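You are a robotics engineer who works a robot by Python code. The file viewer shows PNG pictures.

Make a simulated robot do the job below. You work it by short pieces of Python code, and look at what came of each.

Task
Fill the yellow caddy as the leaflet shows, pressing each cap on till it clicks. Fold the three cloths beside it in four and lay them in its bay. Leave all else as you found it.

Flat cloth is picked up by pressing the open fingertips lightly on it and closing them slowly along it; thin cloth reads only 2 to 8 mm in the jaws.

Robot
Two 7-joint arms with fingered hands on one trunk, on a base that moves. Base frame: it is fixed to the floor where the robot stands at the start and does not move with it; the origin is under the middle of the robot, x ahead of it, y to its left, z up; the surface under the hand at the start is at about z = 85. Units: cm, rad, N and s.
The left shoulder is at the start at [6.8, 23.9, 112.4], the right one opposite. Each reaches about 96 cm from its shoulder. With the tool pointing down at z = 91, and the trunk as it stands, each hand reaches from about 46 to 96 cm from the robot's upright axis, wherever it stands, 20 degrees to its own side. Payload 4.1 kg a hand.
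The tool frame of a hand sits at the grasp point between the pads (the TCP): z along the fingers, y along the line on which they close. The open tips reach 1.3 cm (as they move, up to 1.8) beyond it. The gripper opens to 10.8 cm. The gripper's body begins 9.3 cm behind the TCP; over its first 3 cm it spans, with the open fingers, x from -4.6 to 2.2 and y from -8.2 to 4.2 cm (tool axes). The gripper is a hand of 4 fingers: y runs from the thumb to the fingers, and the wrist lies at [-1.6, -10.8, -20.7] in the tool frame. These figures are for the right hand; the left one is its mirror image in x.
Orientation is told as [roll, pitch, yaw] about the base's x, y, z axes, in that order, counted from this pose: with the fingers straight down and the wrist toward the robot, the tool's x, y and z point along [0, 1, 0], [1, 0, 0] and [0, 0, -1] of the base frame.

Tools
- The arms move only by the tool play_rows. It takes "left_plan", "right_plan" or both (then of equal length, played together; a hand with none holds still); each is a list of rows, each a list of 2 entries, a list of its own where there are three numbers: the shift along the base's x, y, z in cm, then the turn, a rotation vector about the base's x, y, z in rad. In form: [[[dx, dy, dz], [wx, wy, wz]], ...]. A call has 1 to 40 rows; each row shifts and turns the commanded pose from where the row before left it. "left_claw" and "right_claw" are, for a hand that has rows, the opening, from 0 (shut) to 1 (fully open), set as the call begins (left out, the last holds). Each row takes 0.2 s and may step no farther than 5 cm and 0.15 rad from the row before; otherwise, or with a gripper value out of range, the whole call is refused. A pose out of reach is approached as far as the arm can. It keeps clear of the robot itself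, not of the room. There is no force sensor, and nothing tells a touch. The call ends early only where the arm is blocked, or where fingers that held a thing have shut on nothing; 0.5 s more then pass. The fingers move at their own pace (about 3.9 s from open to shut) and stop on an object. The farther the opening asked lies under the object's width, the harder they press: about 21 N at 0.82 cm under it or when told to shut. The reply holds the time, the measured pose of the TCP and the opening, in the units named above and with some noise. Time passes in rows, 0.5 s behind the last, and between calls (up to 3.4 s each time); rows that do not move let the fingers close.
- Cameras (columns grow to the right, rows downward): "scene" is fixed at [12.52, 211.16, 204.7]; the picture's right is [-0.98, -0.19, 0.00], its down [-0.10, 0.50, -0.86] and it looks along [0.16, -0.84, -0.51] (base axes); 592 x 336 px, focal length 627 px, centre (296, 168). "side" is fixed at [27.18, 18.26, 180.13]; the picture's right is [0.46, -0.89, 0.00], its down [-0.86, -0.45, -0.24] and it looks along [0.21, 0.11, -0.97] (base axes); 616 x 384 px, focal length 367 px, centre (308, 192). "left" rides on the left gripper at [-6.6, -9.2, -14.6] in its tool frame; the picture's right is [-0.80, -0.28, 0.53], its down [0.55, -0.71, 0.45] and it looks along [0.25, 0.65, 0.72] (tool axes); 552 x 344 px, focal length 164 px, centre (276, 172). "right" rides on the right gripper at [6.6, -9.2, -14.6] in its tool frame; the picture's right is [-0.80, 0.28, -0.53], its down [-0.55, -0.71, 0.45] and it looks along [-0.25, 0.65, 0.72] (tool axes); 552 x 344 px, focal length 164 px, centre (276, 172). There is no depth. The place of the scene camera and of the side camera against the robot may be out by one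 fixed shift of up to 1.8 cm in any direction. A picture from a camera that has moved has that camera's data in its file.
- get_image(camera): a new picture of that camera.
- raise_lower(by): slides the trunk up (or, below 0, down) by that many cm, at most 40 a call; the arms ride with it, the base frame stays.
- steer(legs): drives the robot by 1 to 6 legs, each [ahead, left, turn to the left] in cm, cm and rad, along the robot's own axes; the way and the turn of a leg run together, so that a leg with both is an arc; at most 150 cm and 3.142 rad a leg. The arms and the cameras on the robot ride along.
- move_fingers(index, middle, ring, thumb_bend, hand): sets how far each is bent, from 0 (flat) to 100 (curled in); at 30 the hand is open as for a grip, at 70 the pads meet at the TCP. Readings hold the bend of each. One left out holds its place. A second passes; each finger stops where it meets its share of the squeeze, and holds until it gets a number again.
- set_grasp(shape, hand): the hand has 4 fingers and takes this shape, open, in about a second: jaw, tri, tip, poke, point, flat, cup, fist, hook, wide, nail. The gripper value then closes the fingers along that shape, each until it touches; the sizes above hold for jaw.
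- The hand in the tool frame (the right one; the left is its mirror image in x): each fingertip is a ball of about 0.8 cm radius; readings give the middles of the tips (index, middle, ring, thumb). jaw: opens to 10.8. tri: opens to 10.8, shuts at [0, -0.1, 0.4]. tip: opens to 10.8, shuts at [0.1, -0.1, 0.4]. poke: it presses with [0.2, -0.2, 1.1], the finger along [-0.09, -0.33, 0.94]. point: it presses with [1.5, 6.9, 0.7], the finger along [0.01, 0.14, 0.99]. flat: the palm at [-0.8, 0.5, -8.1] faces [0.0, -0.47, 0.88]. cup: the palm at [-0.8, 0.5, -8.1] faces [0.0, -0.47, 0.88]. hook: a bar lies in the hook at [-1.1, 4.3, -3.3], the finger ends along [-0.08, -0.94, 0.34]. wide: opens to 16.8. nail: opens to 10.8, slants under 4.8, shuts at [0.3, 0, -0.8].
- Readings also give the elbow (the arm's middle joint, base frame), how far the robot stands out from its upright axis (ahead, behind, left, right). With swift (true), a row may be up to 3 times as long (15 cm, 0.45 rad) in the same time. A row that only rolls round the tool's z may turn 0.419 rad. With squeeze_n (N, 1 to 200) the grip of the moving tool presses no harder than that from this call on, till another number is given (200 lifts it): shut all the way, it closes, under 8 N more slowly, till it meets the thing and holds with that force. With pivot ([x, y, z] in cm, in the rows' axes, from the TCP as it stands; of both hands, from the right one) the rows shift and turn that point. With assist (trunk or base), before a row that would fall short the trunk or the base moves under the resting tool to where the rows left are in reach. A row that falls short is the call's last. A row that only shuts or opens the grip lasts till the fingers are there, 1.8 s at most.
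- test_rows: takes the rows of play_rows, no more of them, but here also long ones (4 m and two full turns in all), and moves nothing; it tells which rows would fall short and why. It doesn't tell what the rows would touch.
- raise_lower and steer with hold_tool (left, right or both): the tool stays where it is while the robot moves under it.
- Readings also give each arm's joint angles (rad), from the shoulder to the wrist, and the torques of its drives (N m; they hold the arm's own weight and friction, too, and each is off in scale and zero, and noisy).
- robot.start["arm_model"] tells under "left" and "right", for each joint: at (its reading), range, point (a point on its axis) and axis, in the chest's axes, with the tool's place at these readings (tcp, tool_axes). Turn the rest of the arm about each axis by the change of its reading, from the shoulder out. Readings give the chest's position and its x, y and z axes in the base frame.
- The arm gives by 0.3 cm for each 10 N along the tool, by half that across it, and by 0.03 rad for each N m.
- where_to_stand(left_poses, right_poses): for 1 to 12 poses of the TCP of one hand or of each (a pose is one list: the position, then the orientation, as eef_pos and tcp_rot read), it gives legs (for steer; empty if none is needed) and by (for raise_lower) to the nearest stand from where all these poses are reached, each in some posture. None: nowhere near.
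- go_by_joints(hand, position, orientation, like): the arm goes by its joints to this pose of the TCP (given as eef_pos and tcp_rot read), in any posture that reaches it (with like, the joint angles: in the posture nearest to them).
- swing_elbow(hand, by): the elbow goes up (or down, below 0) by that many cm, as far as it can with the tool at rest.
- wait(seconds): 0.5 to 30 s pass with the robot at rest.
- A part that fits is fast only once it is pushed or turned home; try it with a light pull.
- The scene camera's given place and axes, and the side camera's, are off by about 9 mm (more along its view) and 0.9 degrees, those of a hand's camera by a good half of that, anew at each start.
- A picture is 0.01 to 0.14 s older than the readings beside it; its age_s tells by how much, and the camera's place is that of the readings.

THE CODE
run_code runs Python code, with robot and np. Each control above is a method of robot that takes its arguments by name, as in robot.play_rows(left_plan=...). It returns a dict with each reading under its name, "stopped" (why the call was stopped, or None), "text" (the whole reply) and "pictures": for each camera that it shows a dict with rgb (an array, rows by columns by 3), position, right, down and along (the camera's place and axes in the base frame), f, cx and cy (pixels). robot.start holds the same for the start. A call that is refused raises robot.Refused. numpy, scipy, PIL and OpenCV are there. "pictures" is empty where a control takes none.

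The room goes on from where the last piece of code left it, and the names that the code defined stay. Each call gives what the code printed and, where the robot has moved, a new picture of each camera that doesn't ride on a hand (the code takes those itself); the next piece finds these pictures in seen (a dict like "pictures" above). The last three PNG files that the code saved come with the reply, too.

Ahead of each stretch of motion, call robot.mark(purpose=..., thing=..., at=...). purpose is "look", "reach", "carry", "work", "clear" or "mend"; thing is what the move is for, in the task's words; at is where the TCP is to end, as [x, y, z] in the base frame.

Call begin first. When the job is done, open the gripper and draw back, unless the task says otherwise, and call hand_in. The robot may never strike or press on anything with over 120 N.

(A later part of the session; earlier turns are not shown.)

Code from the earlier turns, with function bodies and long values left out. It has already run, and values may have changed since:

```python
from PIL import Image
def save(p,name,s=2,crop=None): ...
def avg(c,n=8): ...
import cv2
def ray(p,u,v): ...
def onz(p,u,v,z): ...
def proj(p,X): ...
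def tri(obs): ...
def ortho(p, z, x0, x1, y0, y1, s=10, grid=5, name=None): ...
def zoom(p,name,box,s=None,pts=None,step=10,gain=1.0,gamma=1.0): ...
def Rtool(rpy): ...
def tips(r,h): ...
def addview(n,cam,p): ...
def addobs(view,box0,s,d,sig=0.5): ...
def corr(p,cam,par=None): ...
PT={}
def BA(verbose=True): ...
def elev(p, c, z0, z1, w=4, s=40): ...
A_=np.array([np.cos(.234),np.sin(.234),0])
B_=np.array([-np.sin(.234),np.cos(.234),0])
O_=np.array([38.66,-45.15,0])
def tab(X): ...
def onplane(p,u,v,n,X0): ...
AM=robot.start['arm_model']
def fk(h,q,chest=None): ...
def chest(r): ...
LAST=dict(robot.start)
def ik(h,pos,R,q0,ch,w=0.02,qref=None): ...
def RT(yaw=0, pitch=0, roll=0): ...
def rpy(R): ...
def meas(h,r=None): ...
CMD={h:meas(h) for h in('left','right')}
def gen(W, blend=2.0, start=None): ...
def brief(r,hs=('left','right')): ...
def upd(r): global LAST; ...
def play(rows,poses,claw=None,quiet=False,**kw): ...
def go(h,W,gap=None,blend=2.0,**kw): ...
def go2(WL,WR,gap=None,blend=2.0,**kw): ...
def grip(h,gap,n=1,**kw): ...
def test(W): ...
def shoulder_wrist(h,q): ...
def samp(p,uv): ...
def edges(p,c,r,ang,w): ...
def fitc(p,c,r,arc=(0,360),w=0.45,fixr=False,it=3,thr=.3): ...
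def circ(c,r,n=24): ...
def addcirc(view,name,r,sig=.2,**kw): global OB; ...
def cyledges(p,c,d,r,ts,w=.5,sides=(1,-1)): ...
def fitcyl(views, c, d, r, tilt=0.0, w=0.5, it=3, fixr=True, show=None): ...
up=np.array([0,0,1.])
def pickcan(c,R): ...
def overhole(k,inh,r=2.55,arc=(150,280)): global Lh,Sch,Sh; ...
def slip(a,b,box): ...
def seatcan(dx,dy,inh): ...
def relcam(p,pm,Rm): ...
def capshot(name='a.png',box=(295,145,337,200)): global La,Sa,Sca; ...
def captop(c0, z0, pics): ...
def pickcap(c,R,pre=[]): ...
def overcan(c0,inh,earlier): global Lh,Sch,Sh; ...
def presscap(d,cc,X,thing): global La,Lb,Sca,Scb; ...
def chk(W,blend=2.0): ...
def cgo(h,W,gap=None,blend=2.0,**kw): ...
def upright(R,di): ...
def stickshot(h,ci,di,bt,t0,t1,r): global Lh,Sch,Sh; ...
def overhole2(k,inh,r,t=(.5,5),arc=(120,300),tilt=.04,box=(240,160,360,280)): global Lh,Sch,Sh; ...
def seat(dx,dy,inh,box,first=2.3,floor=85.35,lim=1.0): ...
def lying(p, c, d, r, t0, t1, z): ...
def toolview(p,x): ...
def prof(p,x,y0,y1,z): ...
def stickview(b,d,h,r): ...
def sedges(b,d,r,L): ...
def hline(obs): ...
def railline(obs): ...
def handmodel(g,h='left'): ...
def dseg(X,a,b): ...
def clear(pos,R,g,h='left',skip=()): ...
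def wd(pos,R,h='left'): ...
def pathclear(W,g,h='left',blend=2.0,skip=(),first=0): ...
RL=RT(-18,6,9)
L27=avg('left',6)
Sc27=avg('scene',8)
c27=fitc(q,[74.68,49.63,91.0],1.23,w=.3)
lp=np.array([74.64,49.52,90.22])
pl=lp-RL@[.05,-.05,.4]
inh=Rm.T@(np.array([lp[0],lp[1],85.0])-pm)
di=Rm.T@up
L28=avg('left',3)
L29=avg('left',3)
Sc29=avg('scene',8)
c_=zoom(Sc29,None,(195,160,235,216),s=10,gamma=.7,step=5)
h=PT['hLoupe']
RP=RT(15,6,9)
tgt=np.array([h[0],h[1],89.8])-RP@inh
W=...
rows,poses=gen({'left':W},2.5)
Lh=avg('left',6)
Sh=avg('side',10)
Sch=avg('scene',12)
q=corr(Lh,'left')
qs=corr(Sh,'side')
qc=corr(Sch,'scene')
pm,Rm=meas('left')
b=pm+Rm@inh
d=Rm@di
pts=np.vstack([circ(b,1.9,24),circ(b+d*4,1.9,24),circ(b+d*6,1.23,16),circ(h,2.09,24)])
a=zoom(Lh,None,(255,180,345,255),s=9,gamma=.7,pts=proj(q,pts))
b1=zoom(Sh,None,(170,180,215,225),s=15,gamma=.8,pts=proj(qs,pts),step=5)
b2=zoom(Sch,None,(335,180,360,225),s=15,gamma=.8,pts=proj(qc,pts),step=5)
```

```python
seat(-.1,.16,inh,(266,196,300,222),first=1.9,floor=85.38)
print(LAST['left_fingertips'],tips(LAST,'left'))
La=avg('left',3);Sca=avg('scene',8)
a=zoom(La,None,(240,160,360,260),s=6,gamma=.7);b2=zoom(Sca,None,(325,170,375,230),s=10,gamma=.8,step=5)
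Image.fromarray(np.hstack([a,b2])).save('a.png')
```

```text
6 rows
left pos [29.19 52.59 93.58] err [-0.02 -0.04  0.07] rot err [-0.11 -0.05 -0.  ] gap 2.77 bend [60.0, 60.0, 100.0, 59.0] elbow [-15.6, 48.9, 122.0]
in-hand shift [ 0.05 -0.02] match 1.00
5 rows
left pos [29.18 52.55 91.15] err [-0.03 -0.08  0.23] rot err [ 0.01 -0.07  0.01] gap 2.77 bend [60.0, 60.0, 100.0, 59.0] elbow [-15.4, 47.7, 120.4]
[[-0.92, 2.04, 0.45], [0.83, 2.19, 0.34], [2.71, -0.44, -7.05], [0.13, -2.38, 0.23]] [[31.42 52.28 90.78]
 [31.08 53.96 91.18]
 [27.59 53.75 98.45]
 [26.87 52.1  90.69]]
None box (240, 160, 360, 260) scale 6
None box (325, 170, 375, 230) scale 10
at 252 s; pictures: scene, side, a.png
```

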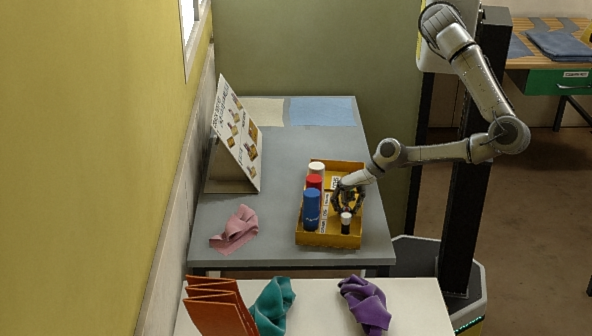

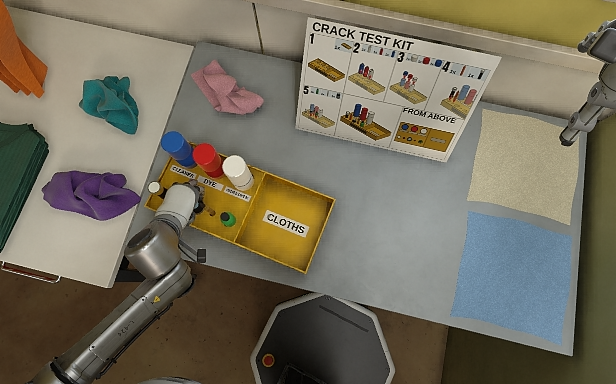

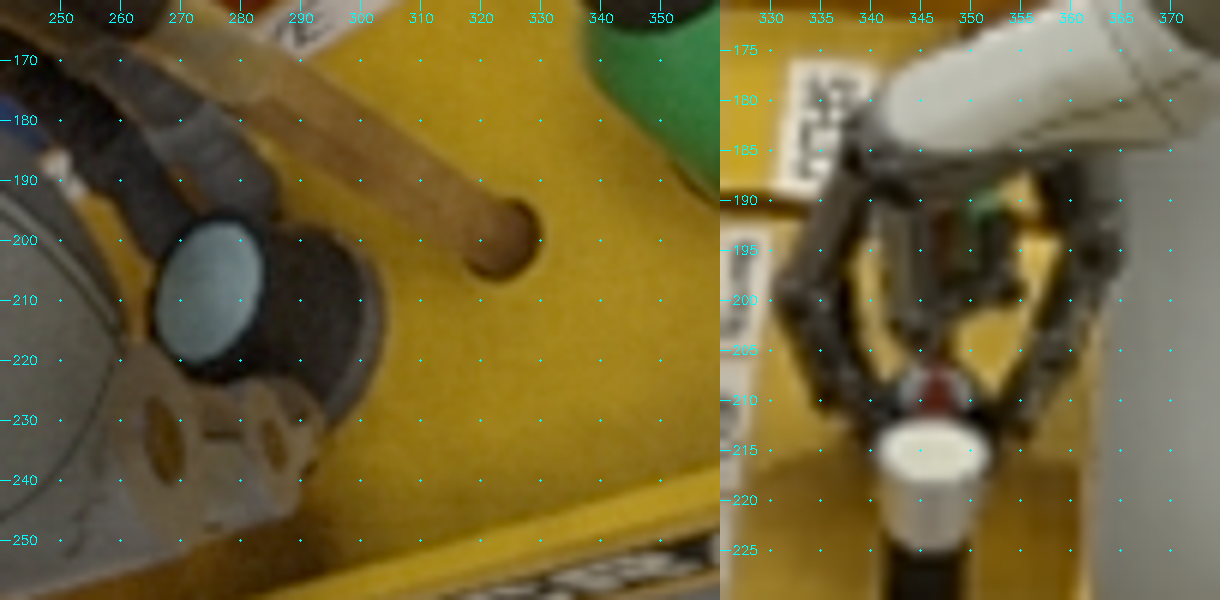

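```python
def W_(a,b,z=85.0): return O_+a*A_+b*B_+[0,0,z]
TY=np.degrees(.234)
def tortho(p,z,a0,a1,b0,b1,s=15,grid=5,name=None,gamma=1.0,pts=None):
    # top view in the table's axes: up = depth a, left = b
    aa=a1-(np.arange(int((a1-a0)*s))+.5)/s; bb=b1-(np.arange(int((b1-b0)*s))+.5)/s
    Aa,Bb=np.meshgrid(aa,bb,indexing='ij');Wd=O_+Aa[...,None]*A_+Bb[...,None]*B_+[0,0,z]
    uv=proj(p,Wd).astype(np.float32);bad=((Wd-np.array(p['position']))@np.array(p['along']))<=0
    im=cv2.remap(np.array(p['rgb'],np.float32),uv[...,0]-.5,uv[...,1]-.5,cv2.INTER_CUBIC);im[bad]=0
    im=(255*np.clip(im/255,0,1)**gamma).astype(np.uint8).copy()
    if grid:
        ov=im.copy()
        for x in np.arange(np.ceil(a0/grid)*grid,a1,grid): r=int((a1-x)*s);cv2.line(ov,(0,r),(im.shape[1],r),(0,255,255),1)
        for y in np.arange(np.ceil(b0/grid)*grid,b1,grid): c=int((b1-y)*s);cv2.line(ov,(c,0),(c,im.shape[0]),(0,255,255),1)
        im=cv2.addWeighted(ov,.22,im,.78,0)
        for x in np.arange(np.ceil(a0/grid)*grid,a1,grid): cv2.putText(im,'%g'%x,(2,int((a1-x)*s)-2),0,.42,(255,0,255),1)
        for y in np.arange(np.ceil(b0/grid)*grid,b1,grid): cv2.putText(im,'%g'%y,(int((b1-y)*s)+2,12),0,.42,(255,0,255),1)
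    if pts is not None:
        for t in tab(np.array(pts).reshape(-1,3)): cv2.circle(im,(int((b1-t[1])*s),int((a1-t[0])*s)),3,(255,0,0),-1)
    if name: Image.fromarray(im).save(name)
    return im
Sx=avg('side',10)
tortho(corr(Sx,'side'),85.1,-3,64,-3,113,12,5,'a.png');
print({k:tab(PT[k]) for k in ['cNR','cFR','dN','dF','lBR','lBL']},tab(chest(LAST)[0]))
```

```text
{'cNR': array([ 3.82, 66.58, 89.88]), 'cFR': array([23.43, 63.52, 89.87]), 'dN': array([ 7.2 , 85.35, 89.89]), 'dF': array([26.05, 82.56, 89.93]), 'lBR': array([41.29, 36.69, 85.53]), 'lBL': array([41.39, 78.58, 85.35])} [-26.82  52.97 141.31]
at 252 s; pictures: a.png
```

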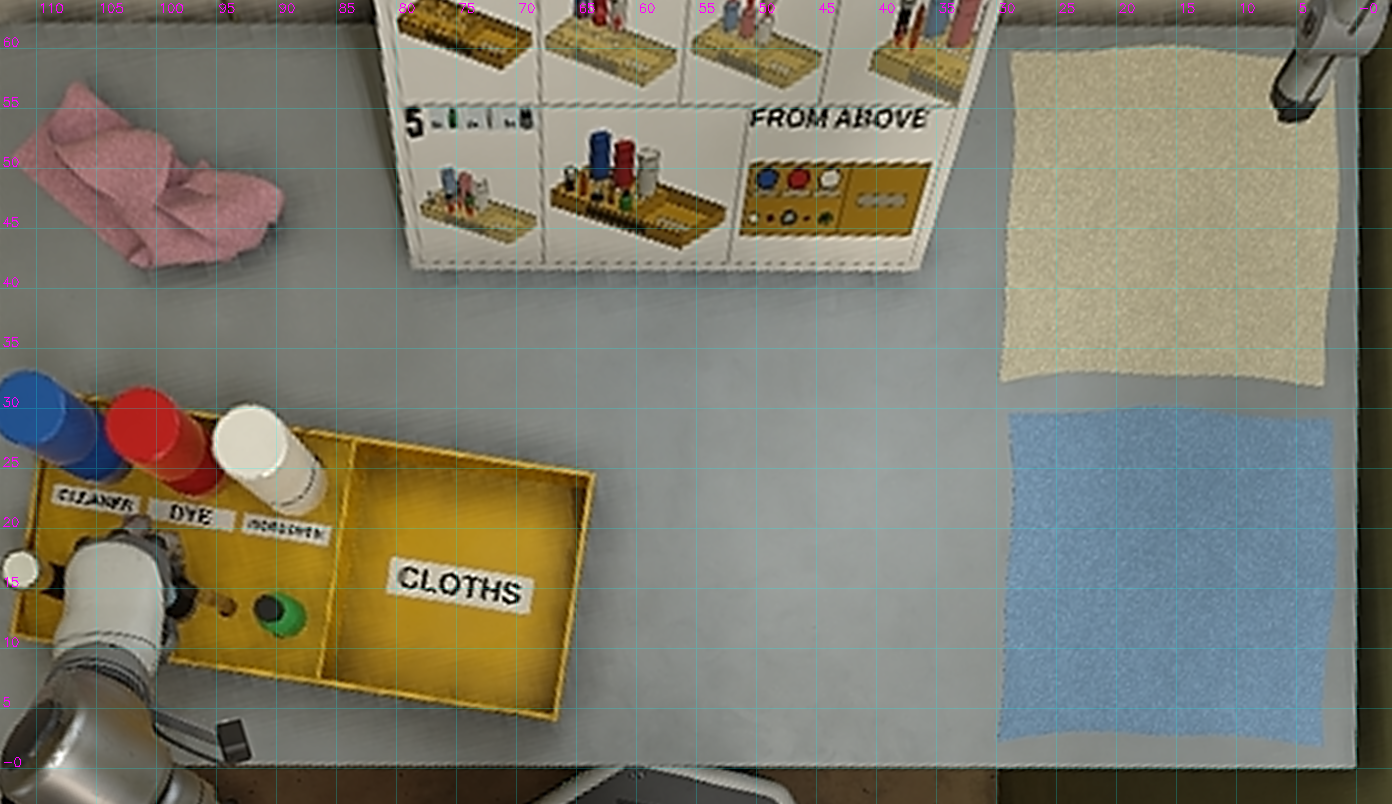

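```python
p=CMD['left'][0]
robot.mark(purpose='clear',thing='loupe',at=(p+[0,0,12]).tolist())
W=[(p,None,1,.1,3),(p+[0,0,4],None,1.5),(p+[0,0,8],RT(5,6,9),2),(p+[0,-.3,12],RT(-12,4,5),2.5)]
pathclear(W,4.2,blend=2)
Rd=RT(TY,1.2)
W2=[([32,41,102.5],RT(-25),3.5),([42,28,98],RT(-10),4.5),([47,10,94],RT(5),4.5),(W_(15.8,27.2,90.5),Rd,4.5),(W_(15.8,27,88),Rd,2)]
pathclear(W+W2,4.2,blend=2.5,first=12)
cgo('left',W+W2[:1],gap=4.2,blend=2)
robot.mark(purpose='reach',thing='blue cloth',at=W_(15.8,27,86.2).tolist())
pathclear(W2[1:],8,blend=2.5)
cgo('left',W2[1:],gap=10.8,blend=2.5)
print(LAST['left_fingertips'],LAST['left_joint torques'])
L30=avg('left',4);S30=avg('side',8);Sc30=avg('scene',8)
zoom(L30,'a.png',(140,0,552,344),s=3,gamma=.8,step=0);
a=zoom(S30,None,(135,120,345,280),s=4,gamma=.8,step=0);b=zoom(Sc30,None,(280,140,380,260),s=5,gamma=.8,step=0)
Image.fromarray(np.hstack([a[:600],b])).save('b.png')
```

```text
least clearance ((np.float64(0.73), 'hBrush'), 0)
least clearance ((np.float64(2.38), 'hBrush'), 14)
left 16 rows; wrist distance 34.3..41.4 max step 3.40 0.114
in reach
16 rows
left pos [ 31.9   40.92 102.58] err [-0.1  -0.08  0.08] rot err [-0.15 -0.06  0.08] gap 4.11 bend [54.0, 54.0, 95.0, 55.0] elbow [-3.1, 61.2, 140.6]
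least clearance ((np.float64(3.39), 'hDev'), 0)
left 18 rows; wrist distance 33.5..60.2 max step 4.32 0.067
in reach
18 rows
left pos [ 47.76 -15.28  88.02] err [-0.01 -0.06  0.02] rot err [ 0.14 -0.09 -0.11] gap 10.54 bend [30.0, 30.0, 95.0, 31.0] elbow [25.7, 15.8, 108.5]
[[-1.03, 6.07, 0.39], [0.97, 6.23, 0.49], [2.71, -0.87, -6.01], [0.69, -6.11, 0.14]] [12.58, -9.15, 3.35, 7.35, -1.41, 0.07, 0.1]
a.png box (140, 0, 552, 344) scale 3
None box (135, 120, 345, 280) scale 4
None box (280, 140, 380, 260) scale 5
at 261 s; pictures: scene, side, a.png, b.png
```

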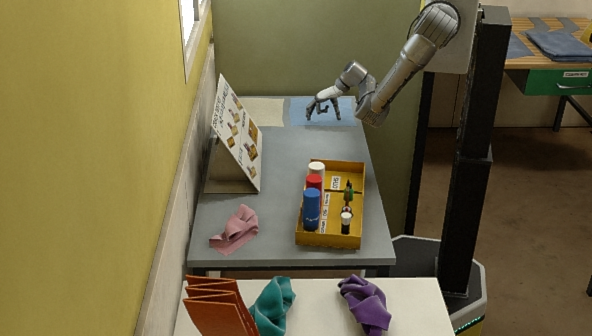

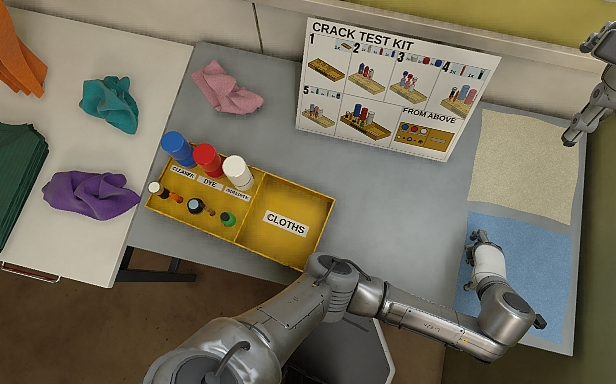

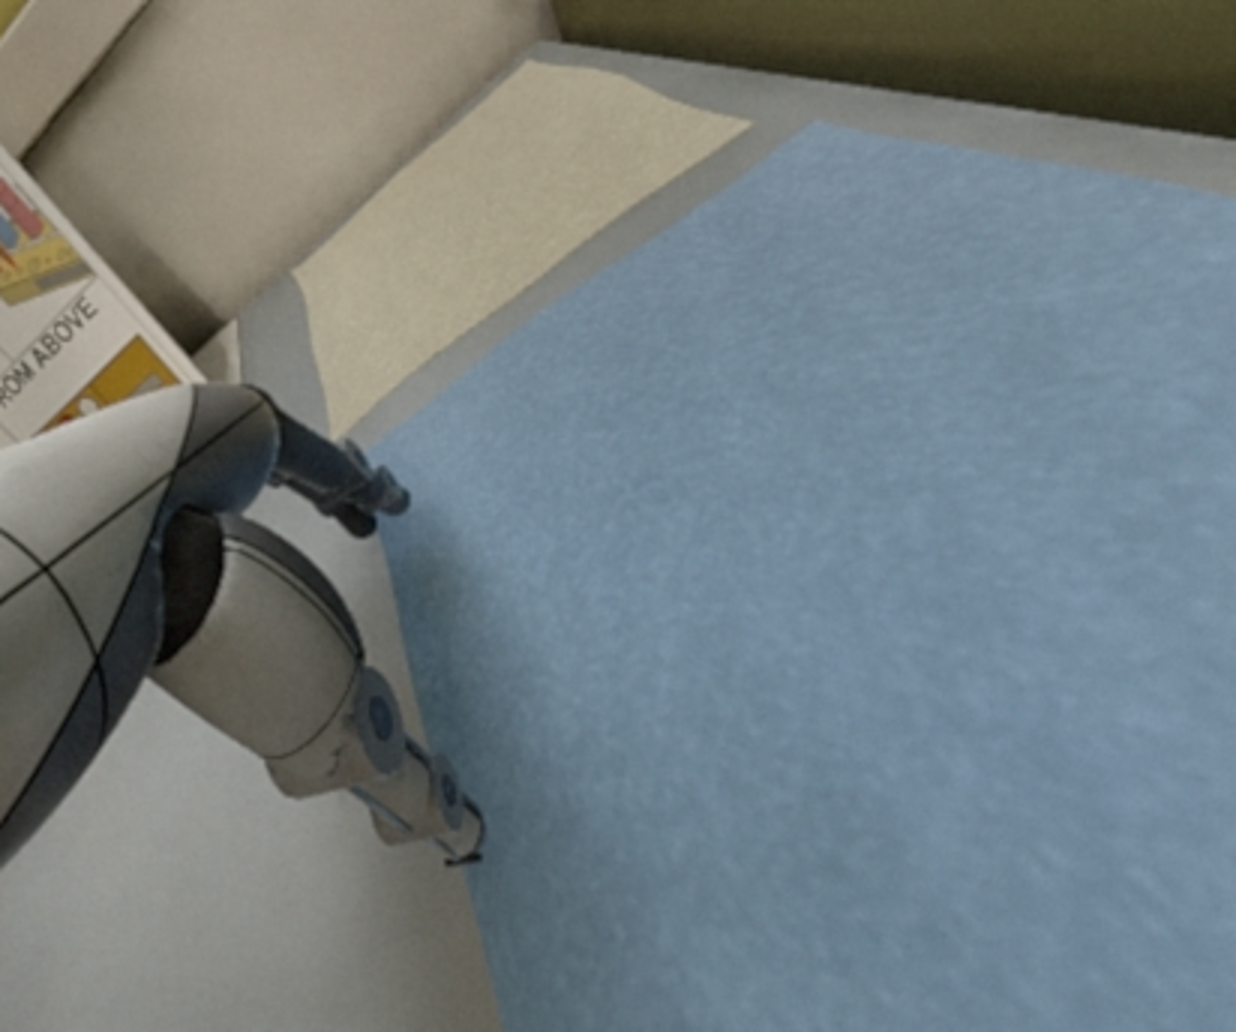

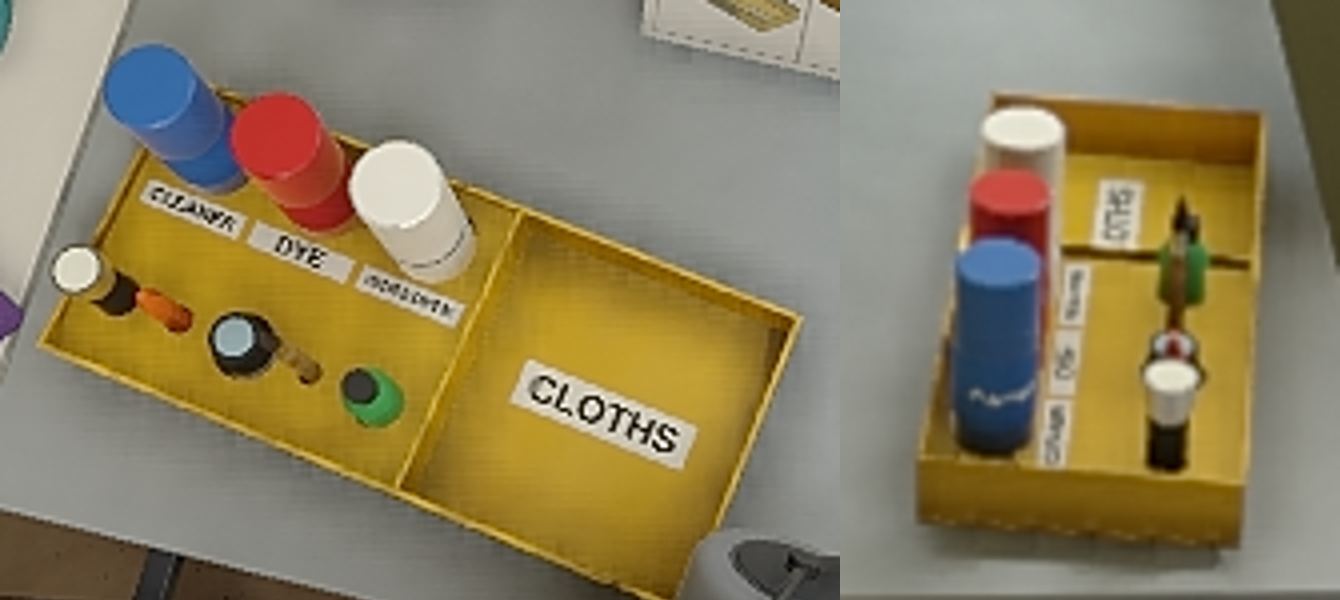

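```python
go('left',[(W_(15.8,27,86.7),Rd,.8),(W_(15.8,27,86.08),Rd,.3)],blend=1.5)
print(LAST['left_fingertips'],tips(LAST,'left')[:,2],LAST['left_joint torques'])
```

```text
6 rows
left pos [ 47.72 -15.28  86.2 ] err [-0.05 -0.06  0.12] rot err [ 0.11  0.02 -0.11] gap 10.54 bend [30.0, 30.0, 95.0, 31.0] elbow [29.4, 16.7, 110.5]
[[-1.03, 6.07, 0.39], [0.97, 6.23, 0.49], [2.71, -0.87, -6.01], [0.69, -6.11, 0.14]] [85.94 85.84 92.2  85.93] [13.61, -6.8, 4.31, 5.84, -0.99, -0.12, 0.02]
at 263 s; pictures: scene, side
```

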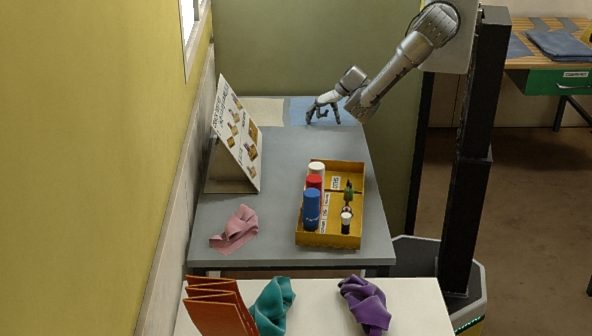

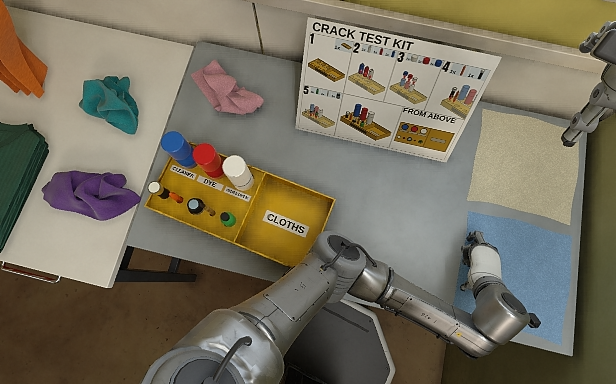

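```python
robot.mark(purpose='carry',thing='blue cloth',at=W_(16.8,57,86).tolist())
go('left',[(W_(15.8,27.3,86.0),Rd,.4),(W_(16,35,86.0),Rd,1.6)],blend=2)
print(LAST['left_fingertips'],tips(LAST,'left')[:,2])
L31=avg('left',3);S31=avg('side',4)
a=tortho(corr(S31,'side'),85.1,-3,40,-3,68,11,5,pts=tips(LAST,'left')[[0,1,3]]);b=tortho(corr(L31,'left'),85.1,-3,40,-3,68,11,5,gamma=.8)
Image.fromarray(np.hstack([a,b])).save('a.png')
```

```text
8 rows
left pos [46.   -7.42 86.16] err [-0.11 -0.03  0.16] rot err [ 0.   -0.   -0.11] gap 10.36 bend [30.0, 30.0, 95.0, 34.0] elbow [30.1, 24.9, 110.2]
[[-1.03, 6.07, 0.39], [0.84, 6.13, 0.43], [2.71, -0.87, -6.01], [0.7, -6.15, 0.03]] [85.9  85.86 92.15 86.  ]
at 265 s; pictures: scene, side, a.png
```

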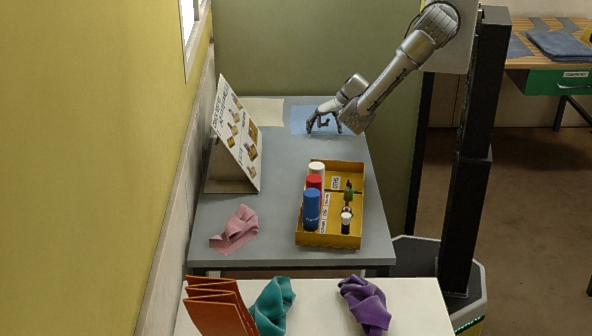

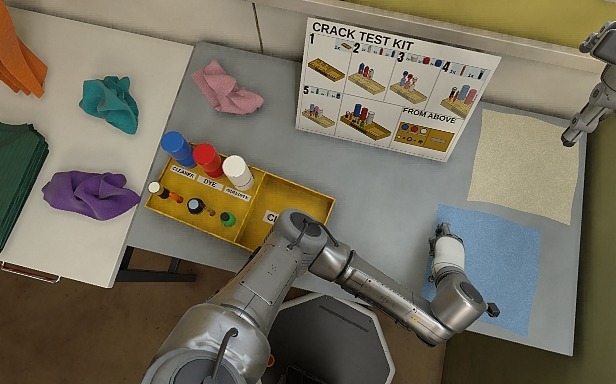

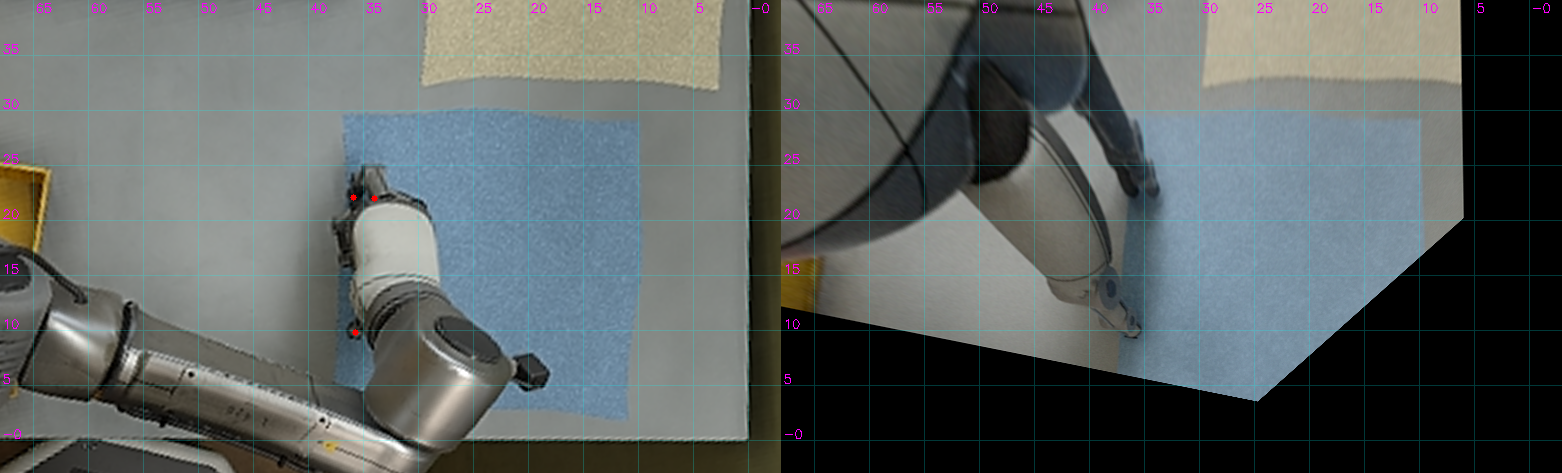

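```python
cgo('left',[(W_(17.3,45,86.0),Rd,2.5),(W_(17.6,57,86.0),Rd,2.5)],blend=3)
print(LAST['left_joint angles'])
# right arm: where is the elbow for each swivel, now and at the fold poses
def armpts(h,q):
    t,R,pts,ax=fk(h,q,chest(LAST));return t,R,pts,ax
qr=np.array(LAST['right_joint angles'])
def solutions(h,pos,R,n=40,seed=0):
    rng=np.random.default_rng(seed);lo,hi=np.array(AM[h]['range']).T;out=[]
    for i in range(n):
        q0=rng.uniform(lo,hi)*.8;q,e=ik(h,np.array(pos),R,q0,chest(LAST),w=.002)
        if e<.1: out.append(q)
    return out
pos=W_(6,35,90)
for q in sorted(solutions('right',pos,RT(TY)),key=lambda q:armpts('right',q)[2][3][2]):
    print(np.round(q,2),'elbow',tab(armpts('right',q)[2][3]))
print('now',qr,tab(armpts('right',qr)[2][3]))
```

```text
left 12 rows; wrist distance 44.6..55.5 max step 2.45 0.000
in reach
12 rows
left pos [42.49 14.41 86.19] err [-0.07  0.03  0.19] rot err [-0.03  0.11 -0.11] gap 10.18 bend [30.0, 30.0, 95.0, 35.0] elbow [24.7, 45.5, 114.7]
[0.478, 0.721, -1.571, 2.021, -0.171, -1.504, 1.932]
[-0.37  0.1  -0.69  2.16 -0.33 -1.19  0.32] elbow [-37.61  29.17 104.72]
[-0.42 -0.   -0.62  2.15 -0.33 -1.17  0.18] elbow [-37.97  33.41 105.21]
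[ 0.06  0.61 -1.18  2.18 -0.3  -1.31  1.1 ] elbow [-26.99   8.22 108.33]
[-0.55 -0.38 -0.42  2.15 -0.31 -1.11 -0.3 ] elbow [-35.53  46.96 109.28]
[-0.55 -0.38 -0.42  2.15 -0.31 -1.11 -0.3 ] elbow [-35.51  47.01 109.31]
[ 0.17  0.67 -1.3   2.19 -0.29 -1.33  1.24] elbow [-23.66   5.54 110.09]
[ 0.25  0.71 -1.39  2.19 -0.28 -1.34  1.34] elbow [-21.19   4.02 111.46]
[ 0.41  0.75 -1.58  2.2  -0.26 -1.36  1.53] elbow [-16.26   1.96 114.34]
[ 0.46  0.76 -1.63  2.2  -0.25 -1.37  1.58] elbow [-14.97   1.61 115.12]
[ 0.48  0.76 -1.65  2.2  -0.25 -1.37  1.6 ] elbow [-14.48   1.51 115.42]
[ 0.63  0.77 -1.82  2.2  -0.23 -1.39  1.76] elbow [ -9.93   0.99 118.26]
[ 0.89  0.72 -2.11  2.21 -0.2  -1.4   2.05] elbow [ -2.33   2.24 123.26]
[ 1.61 -0.03 -2.53  2.16 -2.84  1.34 -0.21] elbow [ 14.28  32.42 138.34]
[ 1.61 -0.03 -2.53  2.16 -2.84  1.34 -0.21] elbow [ 14.28  32.42 138.34]
[ 1.61 -0.03 -2.53  2.16 -2.84  1.34 -0.21] elbow [ 14.28  32.42 138.34]
[ 1.61 -0.03 -2.53  2.16 -2.84  1.34 -0.21] elbow [ 14.28  32.42 138.34]
now [ 1.82  0.74 -1.11  1.66 -1.83  1.65 -1.86] [  7.51  10.19 157.73]
at 268 s; pictures: scene, side
```

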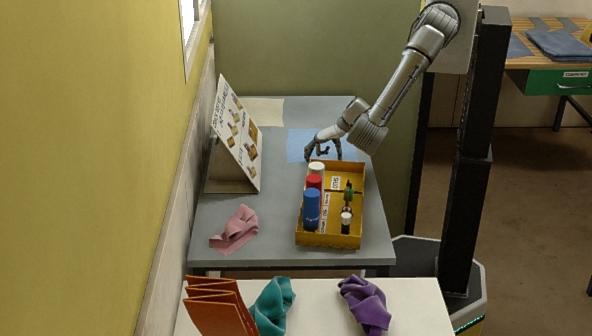

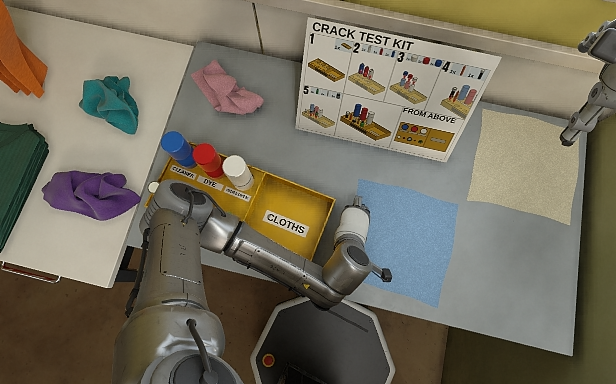

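```python
import inspect
ps=corr(avg('side',4),'side'); pc=corr(avg('scene',4),'scene')
tortho(ps,85.1,-5,65,-5,125,8,5,'t_side.png')
tortho(pc,85.1,-5,65,-5,125,8,5,'t_scene.png')
from PIL import Image
Image.fromarray(np.clip(pc['rgb'],0,255).astype('uint8')).resize((1184,672),Image.LANCZOS).save('sc.png')
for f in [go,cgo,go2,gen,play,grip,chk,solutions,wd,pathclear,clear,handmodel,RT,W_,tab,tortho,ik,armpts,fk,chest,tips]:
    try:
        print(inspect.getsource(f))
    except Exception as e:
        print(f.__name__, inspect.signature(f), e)
```

```text
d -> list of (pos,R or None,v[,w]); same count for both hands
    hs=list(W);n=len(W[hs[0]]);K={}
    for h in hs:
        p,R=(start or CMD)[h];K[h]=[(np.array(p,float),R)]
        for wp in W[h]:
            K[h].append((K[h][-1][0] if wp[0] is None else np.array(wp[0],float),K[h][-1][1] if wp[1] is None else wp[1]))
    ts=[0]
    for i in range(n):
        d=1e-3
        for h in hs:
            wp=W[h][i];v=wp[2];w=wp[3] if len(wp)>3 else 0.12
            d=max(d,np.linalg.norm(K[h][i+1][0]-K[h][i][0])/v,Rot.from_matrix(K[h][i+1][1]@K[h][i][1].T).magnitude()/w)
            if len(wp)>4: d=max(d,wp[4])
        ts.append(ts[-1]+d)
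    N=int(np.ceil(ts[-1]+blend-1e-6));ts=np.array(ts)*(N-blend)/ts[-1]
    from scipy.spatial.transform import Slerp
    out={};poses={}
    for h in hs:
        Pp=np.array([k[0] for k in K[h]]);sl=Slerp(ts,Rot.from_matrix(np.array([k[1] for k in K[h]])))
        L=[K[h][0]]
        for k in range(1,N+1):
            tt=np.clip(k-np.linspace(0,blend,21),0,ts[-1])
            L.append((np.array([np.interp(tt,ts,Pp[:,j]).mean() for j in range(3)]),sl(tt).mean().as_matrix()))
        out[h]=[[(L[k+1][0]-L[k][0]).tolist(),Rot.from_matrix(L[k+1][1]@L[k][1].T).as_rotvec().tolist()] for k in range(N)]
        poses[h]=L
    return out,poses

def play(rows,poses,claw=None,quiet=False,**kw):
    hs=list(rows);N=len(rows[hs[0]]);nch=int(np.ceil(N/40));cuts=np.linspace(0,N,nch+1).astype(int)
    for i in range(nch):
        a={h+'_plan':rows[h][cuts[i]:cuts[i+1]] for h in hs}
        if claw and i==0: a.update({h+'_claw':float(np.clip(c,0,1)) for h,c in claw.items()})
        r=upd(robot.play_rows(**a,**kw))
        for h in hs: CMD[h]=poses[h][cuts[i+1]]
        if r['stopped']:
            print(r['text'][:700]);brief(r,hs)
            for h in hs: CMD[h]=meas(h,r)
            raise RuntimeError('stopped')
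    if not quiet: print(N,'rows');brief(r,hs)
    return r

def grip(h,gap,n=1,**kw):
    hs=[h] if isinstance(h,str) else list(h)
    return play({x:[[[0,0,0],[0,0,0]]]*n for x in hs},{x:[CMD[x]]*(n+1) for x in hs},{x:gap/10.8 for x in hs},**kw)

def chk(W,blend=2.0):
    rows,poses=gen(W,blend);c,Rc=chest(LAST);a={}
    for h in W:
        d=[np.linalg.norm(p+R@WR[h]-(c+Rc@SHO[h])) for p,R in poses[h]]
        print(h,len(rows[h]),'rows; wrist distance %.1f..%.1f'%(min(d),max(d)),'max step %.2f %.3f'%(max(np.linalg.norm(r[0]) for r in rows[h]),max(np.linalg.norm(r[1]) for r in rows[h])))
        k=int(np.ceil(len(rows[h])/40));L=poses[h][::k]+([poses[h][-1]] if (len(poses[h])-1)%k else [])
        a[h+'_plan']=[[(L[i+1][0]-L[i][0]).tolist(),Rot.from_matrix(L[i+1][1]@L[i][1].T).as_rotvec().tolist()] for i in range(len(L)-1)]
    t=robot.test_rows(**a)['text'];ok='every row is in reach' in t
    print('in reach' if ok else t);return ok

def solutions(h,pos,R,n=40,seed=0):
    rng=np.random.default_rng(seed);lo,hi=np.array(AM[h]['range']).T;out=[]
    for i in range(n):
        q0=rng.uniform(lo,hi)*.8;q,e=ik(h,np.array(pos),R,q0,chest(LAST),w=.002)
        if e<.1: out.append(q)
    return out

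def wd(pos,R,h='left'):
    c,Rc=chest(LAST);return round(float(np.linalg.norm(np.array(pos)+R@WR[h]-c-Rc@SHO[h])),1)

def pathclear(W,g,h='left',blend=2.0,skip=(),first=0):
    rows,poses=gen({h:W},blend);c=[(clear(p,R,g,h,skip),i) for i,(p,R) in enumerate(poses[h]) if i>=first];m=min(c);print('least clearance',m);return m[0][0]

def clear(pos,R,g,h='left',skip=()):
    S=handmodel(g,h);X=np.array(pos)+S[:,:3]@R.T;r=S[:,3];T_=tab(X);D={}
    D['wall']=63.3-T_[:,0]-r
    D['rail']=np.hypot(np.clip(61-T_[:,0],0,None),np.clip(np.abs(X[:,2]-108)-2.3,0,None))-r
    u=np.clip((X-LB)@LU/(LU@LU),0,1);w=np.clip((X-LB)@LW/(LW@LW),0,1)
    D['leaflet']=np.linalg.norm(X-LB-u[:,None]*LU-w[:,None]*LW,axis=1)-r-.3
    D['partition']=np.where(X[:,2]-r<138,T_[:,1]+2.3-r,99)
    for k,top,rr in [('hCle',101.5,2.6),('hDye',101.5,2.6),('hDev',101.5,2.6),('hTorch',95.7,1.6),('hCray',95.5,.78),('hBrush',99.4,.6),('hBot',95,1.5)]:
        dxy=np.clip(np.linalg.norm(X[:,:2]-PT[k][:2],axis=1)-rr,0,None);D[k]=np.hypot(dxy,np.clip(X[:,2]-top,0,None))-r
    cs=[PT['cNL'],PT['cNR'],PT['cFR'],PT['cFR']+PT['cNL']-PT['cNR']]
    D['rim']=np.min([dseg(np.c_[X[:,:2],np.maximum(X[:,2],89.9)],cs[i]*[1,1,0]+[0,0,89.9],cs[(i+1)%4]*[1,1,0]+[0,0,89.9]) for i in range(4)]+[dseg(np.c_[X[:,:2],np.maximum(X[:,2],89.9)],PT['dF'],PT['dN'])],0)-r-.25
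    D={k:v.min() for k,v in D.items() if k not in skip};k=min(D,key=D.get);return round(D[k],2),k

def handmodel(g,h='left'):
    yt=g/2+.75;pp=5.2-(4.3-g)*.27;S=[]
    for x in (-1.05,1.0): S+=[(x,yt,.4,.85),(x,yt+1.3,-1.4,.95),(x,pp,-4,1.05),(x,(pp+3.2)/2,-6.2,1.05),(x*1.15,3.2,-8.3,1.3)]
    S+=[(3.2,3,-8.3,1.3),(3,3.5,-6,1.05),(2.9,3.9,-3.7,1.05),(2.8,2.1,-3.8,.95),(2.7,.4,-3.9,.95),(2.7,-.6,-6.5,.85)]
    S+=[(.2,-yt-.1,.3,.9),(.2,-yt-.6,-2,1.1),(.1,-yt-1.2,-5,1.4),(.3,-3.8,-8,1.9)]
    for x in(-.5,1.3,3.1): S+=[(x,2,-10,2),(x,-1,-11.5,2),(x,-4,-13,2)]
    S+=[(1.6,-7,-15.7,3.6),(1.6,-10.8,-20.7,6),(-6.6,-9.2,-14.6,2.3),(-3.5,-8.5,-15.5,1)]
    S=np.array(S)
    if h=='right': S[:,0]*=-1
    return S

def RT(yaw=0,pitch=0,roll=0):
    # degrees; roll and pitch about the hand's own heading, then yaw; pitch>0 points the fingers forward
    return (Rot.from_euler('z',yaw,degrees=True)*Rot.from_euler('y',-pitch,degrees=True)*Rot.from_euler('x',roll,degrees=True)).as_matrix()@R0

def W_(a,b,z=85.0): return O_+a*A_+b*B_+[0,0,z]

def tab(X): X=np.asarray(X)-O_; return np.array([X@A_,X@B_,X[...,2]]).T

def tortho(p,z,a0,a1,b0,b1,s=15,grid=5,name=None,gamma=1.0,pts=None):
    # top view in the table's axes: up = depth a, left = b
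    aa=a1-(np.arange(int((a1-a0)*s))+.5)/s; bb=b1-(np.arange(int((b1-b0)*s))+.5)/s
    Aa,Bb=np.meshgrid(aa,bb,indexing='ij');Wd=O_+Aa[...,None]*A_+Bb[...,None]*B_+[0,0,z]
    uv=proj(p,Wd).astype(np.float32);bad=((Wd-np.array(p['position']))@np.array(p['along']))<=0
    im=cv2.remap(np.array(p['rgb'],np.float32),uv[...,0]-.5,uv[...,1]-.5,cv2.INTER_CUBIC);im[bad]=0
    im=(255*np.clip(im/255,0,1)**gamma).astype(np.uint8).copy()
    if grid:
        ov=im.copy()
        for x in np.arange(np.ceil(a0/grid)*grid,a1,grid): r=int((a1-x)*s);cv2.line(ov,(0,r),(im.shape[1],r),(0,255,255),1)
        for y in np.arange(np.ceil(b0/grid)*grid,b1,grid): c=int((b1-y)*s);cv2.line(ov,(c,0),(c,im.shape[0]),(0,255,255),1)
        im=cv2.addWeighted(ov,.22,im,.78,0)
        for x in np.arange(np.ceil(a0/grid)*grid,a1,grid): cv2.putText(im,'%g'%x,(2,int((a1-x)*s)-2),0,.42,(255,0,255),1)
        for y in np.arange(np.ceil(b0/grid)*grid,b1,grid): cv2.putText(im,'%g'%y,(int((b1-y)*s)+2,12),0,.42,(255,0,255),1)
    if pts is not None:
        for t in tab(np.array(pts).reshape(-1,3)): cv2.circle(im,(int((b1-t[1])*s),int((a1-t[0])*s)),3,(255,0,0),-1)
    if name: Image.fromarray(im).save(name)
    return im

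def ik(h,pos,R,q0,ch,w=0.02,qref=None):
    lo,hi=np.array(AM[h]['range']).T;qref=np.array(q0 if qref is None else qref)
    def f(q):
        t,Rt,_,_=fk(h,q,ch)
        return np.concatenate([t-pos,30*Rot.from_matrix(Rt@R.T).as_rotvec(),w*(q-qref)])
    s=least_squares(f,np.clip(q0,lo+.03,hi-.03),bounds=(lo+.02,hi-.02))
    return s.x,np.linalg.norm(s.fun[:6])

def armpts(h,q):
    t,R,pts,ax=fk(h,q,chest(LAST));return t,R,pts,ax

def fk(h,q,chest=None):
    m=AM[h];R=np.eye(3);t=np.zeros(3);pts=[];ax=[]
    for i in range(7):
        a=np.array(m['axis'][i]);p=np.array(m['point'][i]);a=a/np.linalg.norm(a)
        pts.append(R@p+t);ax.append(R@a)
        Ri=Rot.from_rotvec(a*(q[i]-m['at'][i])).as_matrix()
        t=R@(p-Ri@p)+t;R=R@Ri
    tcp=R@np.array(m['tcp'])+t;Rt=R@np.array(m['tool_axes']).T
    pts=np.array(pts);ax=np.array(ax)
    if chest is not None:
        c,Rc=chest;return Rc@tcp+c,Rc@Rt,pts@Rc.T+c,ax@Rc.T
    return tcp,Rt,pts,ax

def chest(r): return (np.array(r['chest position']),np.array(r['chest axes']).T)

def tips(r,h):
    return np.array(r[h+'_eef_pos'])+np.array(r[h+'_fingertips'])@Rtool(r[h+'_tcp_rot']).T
at 268 s; pictures: t_side.png, t_scene.png, sc.png
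```

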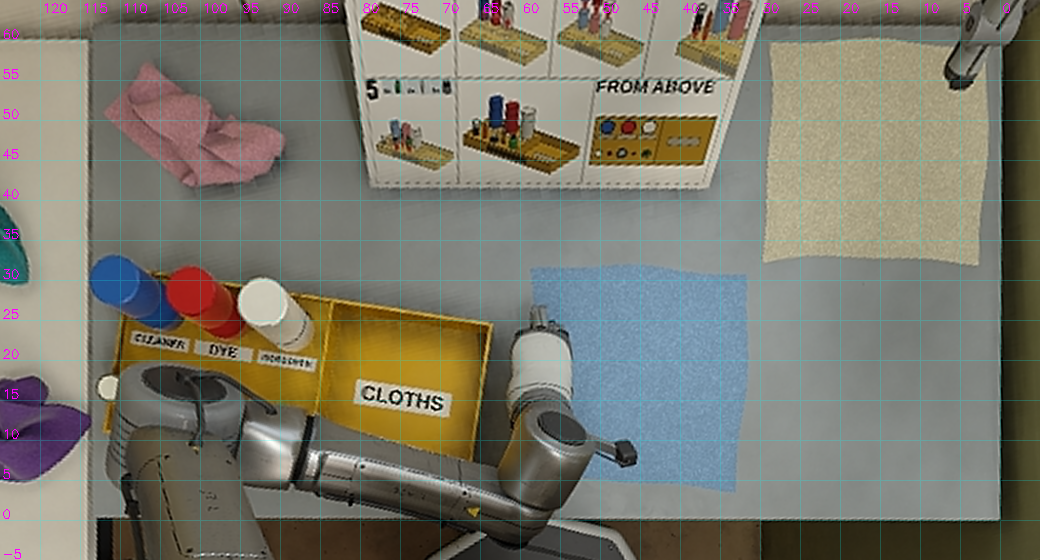

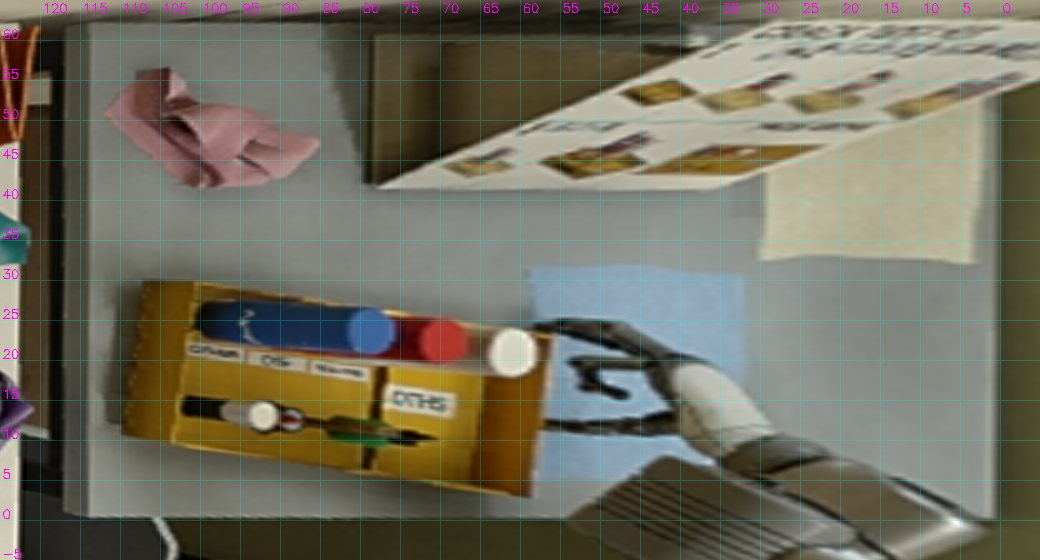

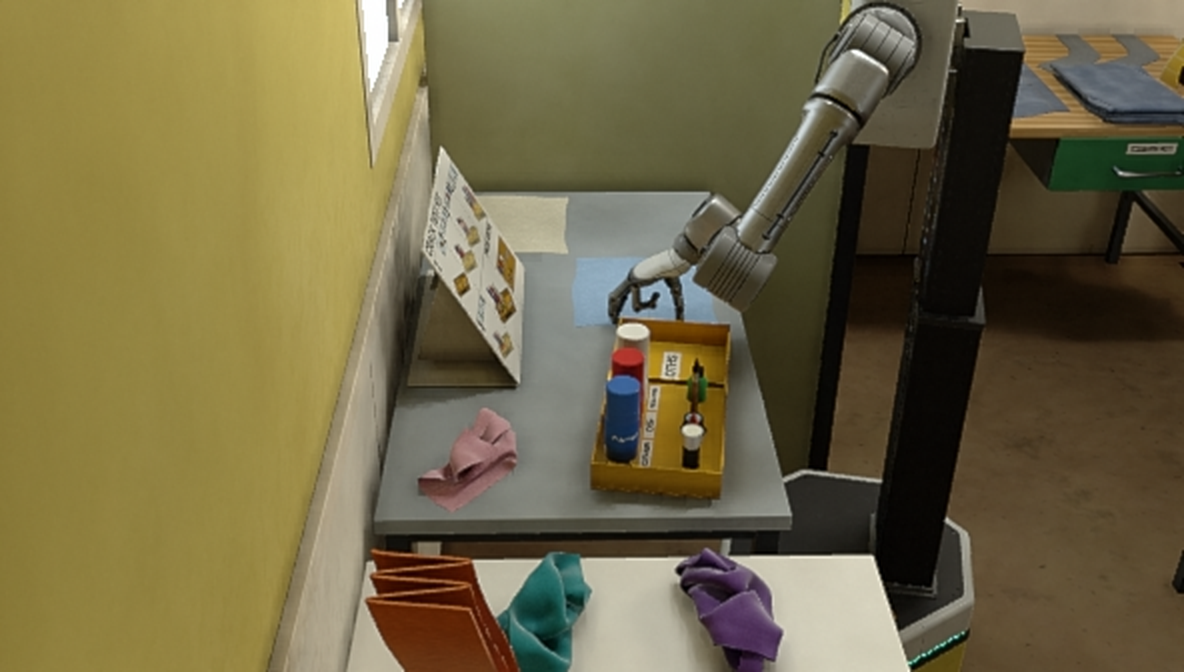

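```python
print(LAST['text'])
print({k:v for k,v in LAST.items() if k not in('text','pictures')})
print(AM['right'])
pl=corr(avg('left',3),'left');pr=corr(avg('right',3),'right')
Image.fromarray(np.clip(pl['rgb'],0,255).astype('uint8')).resize((1104,688),Image.LANCZOS).save('l.png')
Image.fromarray(np.clip(pr['rgb'],0,255).astype('uint8')).resize((1104,688),Image.LANCZOS).save('r.png')
Image.fromarray(np.clip(ps['rgb'],0,255).astype('uint8')).resize((1232,768),Image.LANCZOS).save('s.png')
```

```text
clock: 267.7
left_eef_pos: [42.49, 14.41, 86.19]
left_tcp_rot: [0.0, -0.019, 0.232]
left_finger_gap: 10.18
left_shape: tri
left_bend: [30.0, 30.0, 95.0, 35.0]
left_fingertips: [[-1.03, 6.07, 0.39], [1.0, 6.11, 0.43], [2.71, -0.87, -6.01], [0.75, -5.83, 0.12]]
left_joint angles: [0.478, 0.721, -1.571, 2.021, -0.171, -1.504, 1.932]
left_joint torques: [9.81, 6.44, 3.39, 4.9, -0.78, -0.2, 0.01]
left_elbow: [24.7, 45.5, 114.7]
right_eef_pos: [58.59, 1.02, 141.82]
right_tcp_rot: [0.0, 0.002, 0.002]
right_finger_gap: 10.8
right_shape: jaw
right_bend: [30.0, 30.0, 30.0, 30.0]
right_fingertips: [[0.87, 6.22, 0.41], [-0.99, 6.17, 0.43], [-2.83, 6.24, -0.01], [-0.73, -6.15, 0.15]]
right_joint angles: [1.819, 0.742, -1.11, 1.663, -1.827, 1.646, -1.859]
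right_joint torques: [22.77, 8.03, 9.97, -3.45, -0.22, -0.17, -0.09]
right_elbow: [43.5, -33.3, 157.8]
left joints allow a turn about the tool's z of: [6.283, -1.396]
trunk travel left (down, up): [-92.1, 1.9]
robot x, y, heading: [0.27, -0.09, 0.001]
stands out: [67.0, 29.0, 53.0, 40.0]
chest position: [0.47, 0.07, 141.37]
chest axes: [[1.0, 0.0, -0.0033], [0.0, 1.0, -0.0005], [0.0033, 0.0005, 1.0]]
{'stopped': None, 'clock': 267.7, 'left_eef_pos': [42.49, 14.41, 86.19], 'left_tcp_rot': [0.0, -0.019, 0.232], 'left_finger_gap': 10.18, 'left_shape': 'tri', 'left_bend': [30.0, 30.0, 95.0, 35.0], 'left_fingertips': [[-1.03, 6.07, 0.39], [1.0, 6.11, 0.43], [2.71, -0.87, -6.01], [0.75, -5.83, 0.12]], 'left_joint angles': [0.478, 0.721, -1.571, 2.021, -0.171, -1.504, 1.932], 'left_joint torques': [9.81, 6.44, 3.39, 4.9, -0.78, -0.2, 0.01], 'left_elbow': [24.7, 45.5, 114.7], 'right_eef_pos': [58.59, 1.02, 141.82], 'right_tcp_rot': [0.0, 0.002, 0.002], 'right_finger_gap': 10.8, 'right_shape': 'jaw', 'right_bend': [30.0, 30.0, 30.0, 30.0], 'right_fingertips': [[0.87, 6.22, 0.41], [-0.99, 6.17, 0.43], [-2.83, 6.24, -0.01], [-0.73, -6.15, 0.15]], 'right_joint angles': [1.819, 0.742, -1.11, 1.663, -1.827, 1.646, -1.859], 'right_joint torques': [22.77, 8.03, 9.97, -3.45, -0.22, -0.17, -0.09], 'right_elbow': [43.5, -33.3, 157.8], 'trunk travel left (down, up)': [-92.1, 1.9], 'robot x, y, heading': [0.27, -0.09, 0.001], 'stands out': [67.0, 29.0, 53.0, 40.0], 'chest position': [0.47, 0.07, 141.37], 'chest axes': [[1.0, 0.0, -0.0033], [0.0, 1.0, -0.0005], [0.0033, 0.0005, 1.0]], 'arm_model': {'left': {'at': [-0.11222, 1.4591, 0.85748, 2.27224, 1.58685, -1.68651, 0.59394], 'range': [[-1.15192, 2.96706], [-0.40143, 2.56563], [-2.56563, 2.56563], [0.03491, 2.51327], [-2.86234, 2.86234], [-2.00713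, 2.00713], [-3.00197, 3.00197]], 'point': [[6.64, 16.36, 0.08], [6.4, 23.71, 0.11], [5.89, 35.12, -1.13], [6.98, 62.07, -1.86], [14.51, 58.77, 5.48], [30.51, 51.58, 20.94], [33.85, 51.6, 16.57]], 'axis': [[0.0009, -0.9548, -0.2973], [0.994, 0.0333, -0.1038], [0.0445, -0.9932, 0.1074], [0.6865, -0.0477, -0.7256], [-0.5831, 0.56, -0.5886], [-0.4453, -0.8263, -0.3449], [-0.6076, -0.0041, 0.7942]], 'slides': [False, False, False, False, False, False, False], 'tcp': [41.48, 50.07, 0.32], 'tool_axes': [[0.001, 1.0, 0.0058], [1.0, -0.001, 0.0073], [0.0073, 0.0058, -1.0]]}, 'right': {'at': [1.81741, 0.74368, -1.11073, 1.66278, -1.82753, 1.64131, -1.86035], 'range': [[-1.15192, 2.96706], [-0.40143, 2.56563], [-2.56563, 2.56563], [0.03491, 2.51327], [-2.86234, 2.86234], [-2.00713, 2.00713], [-3.00197, 3.00197]], 'point': [[6.64, -16.78, 0.02], [8.74, -23.34, 2.6], [18.79, -27.31, 6.5], [43.07, -33.65, 16.44], [47.82, -24.37, 20.03], [46.94, -1.06, 21.46], [50.27, -1.04, 17.09]], 'axis': [[-0.0009, -0.9559, 0.2937], [0.2471, -0.2848, -0.9262], [0.8748, -0.3456, 0.3396], [-0.4065, -0.1417, 0.9026], [0.1823, 0.9555, 0.2321], [-0.7627, 0.2864, -0.5799], [0.6061, 0.0038, -0.7954]], 'slides': [False, False, False, False, False, False, False], 'tcp': [57.87, 0.65, 0.83], 'tool_axes': [[-0.0016, 1.0, 0.0036], [1.0, 0.0016, 0.0054], [0.0054, 0.0036, -1.0]]}}, "left joints allow a turn about the tool's z of": [6.283, -1.396], 'left hand out of reach, approached as far as the arm can': 'row 10 (row 10: joint 3 at its end (1 is at the shoulder); short by 0.8 cm and 0.0 rad)'}
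{'at': [1.81741, 0.74368, -1.11073, 1.66278, -1.82753, 1.64131, -1.86035], 'range': [[-1.15192, 2.96706], [-0.40143, 2.56563], [-2.56563, 2.56563], [0.03491, 2.51327], [-2.86234, 2.86234], [-2.00713, 2.00713], [-3.00197, 3.00197]], 'point': [[6.64, -16.78, 0.02], [8.74, -23.34, 2.6], [18.79, -27.31, 6.5], [43.07, -33.65, 16.44], [47.82, -24.37, 20.03], [46.94, -1.06, 21.46], [50.27, -1.04, 17.09]], 'axis': [[-0.0009, -0.9559, 0.2937], [0.2471, -0.2848, -0.9262], [0.8748, -0.3456, 0.3396], [-0.4065, -0.1417, 0.9026], [0.1823, 0.9555, 0.2321], [-0.7627, 0.2864, -0.5799], [0.6061, 0.0038, -0.7954]], 'slides': [False, False, False, False, False, False, False], 'tcp': [57.87, 0.65, 0.83], 'tool_axes': [[-0.0016, 1.0, 0.0036], [1.0, 0.0016, 0.0054], [0.0054, 0.0036, -1.0]]}
at 268 s; pictures: l.png, r.png, s.png
```

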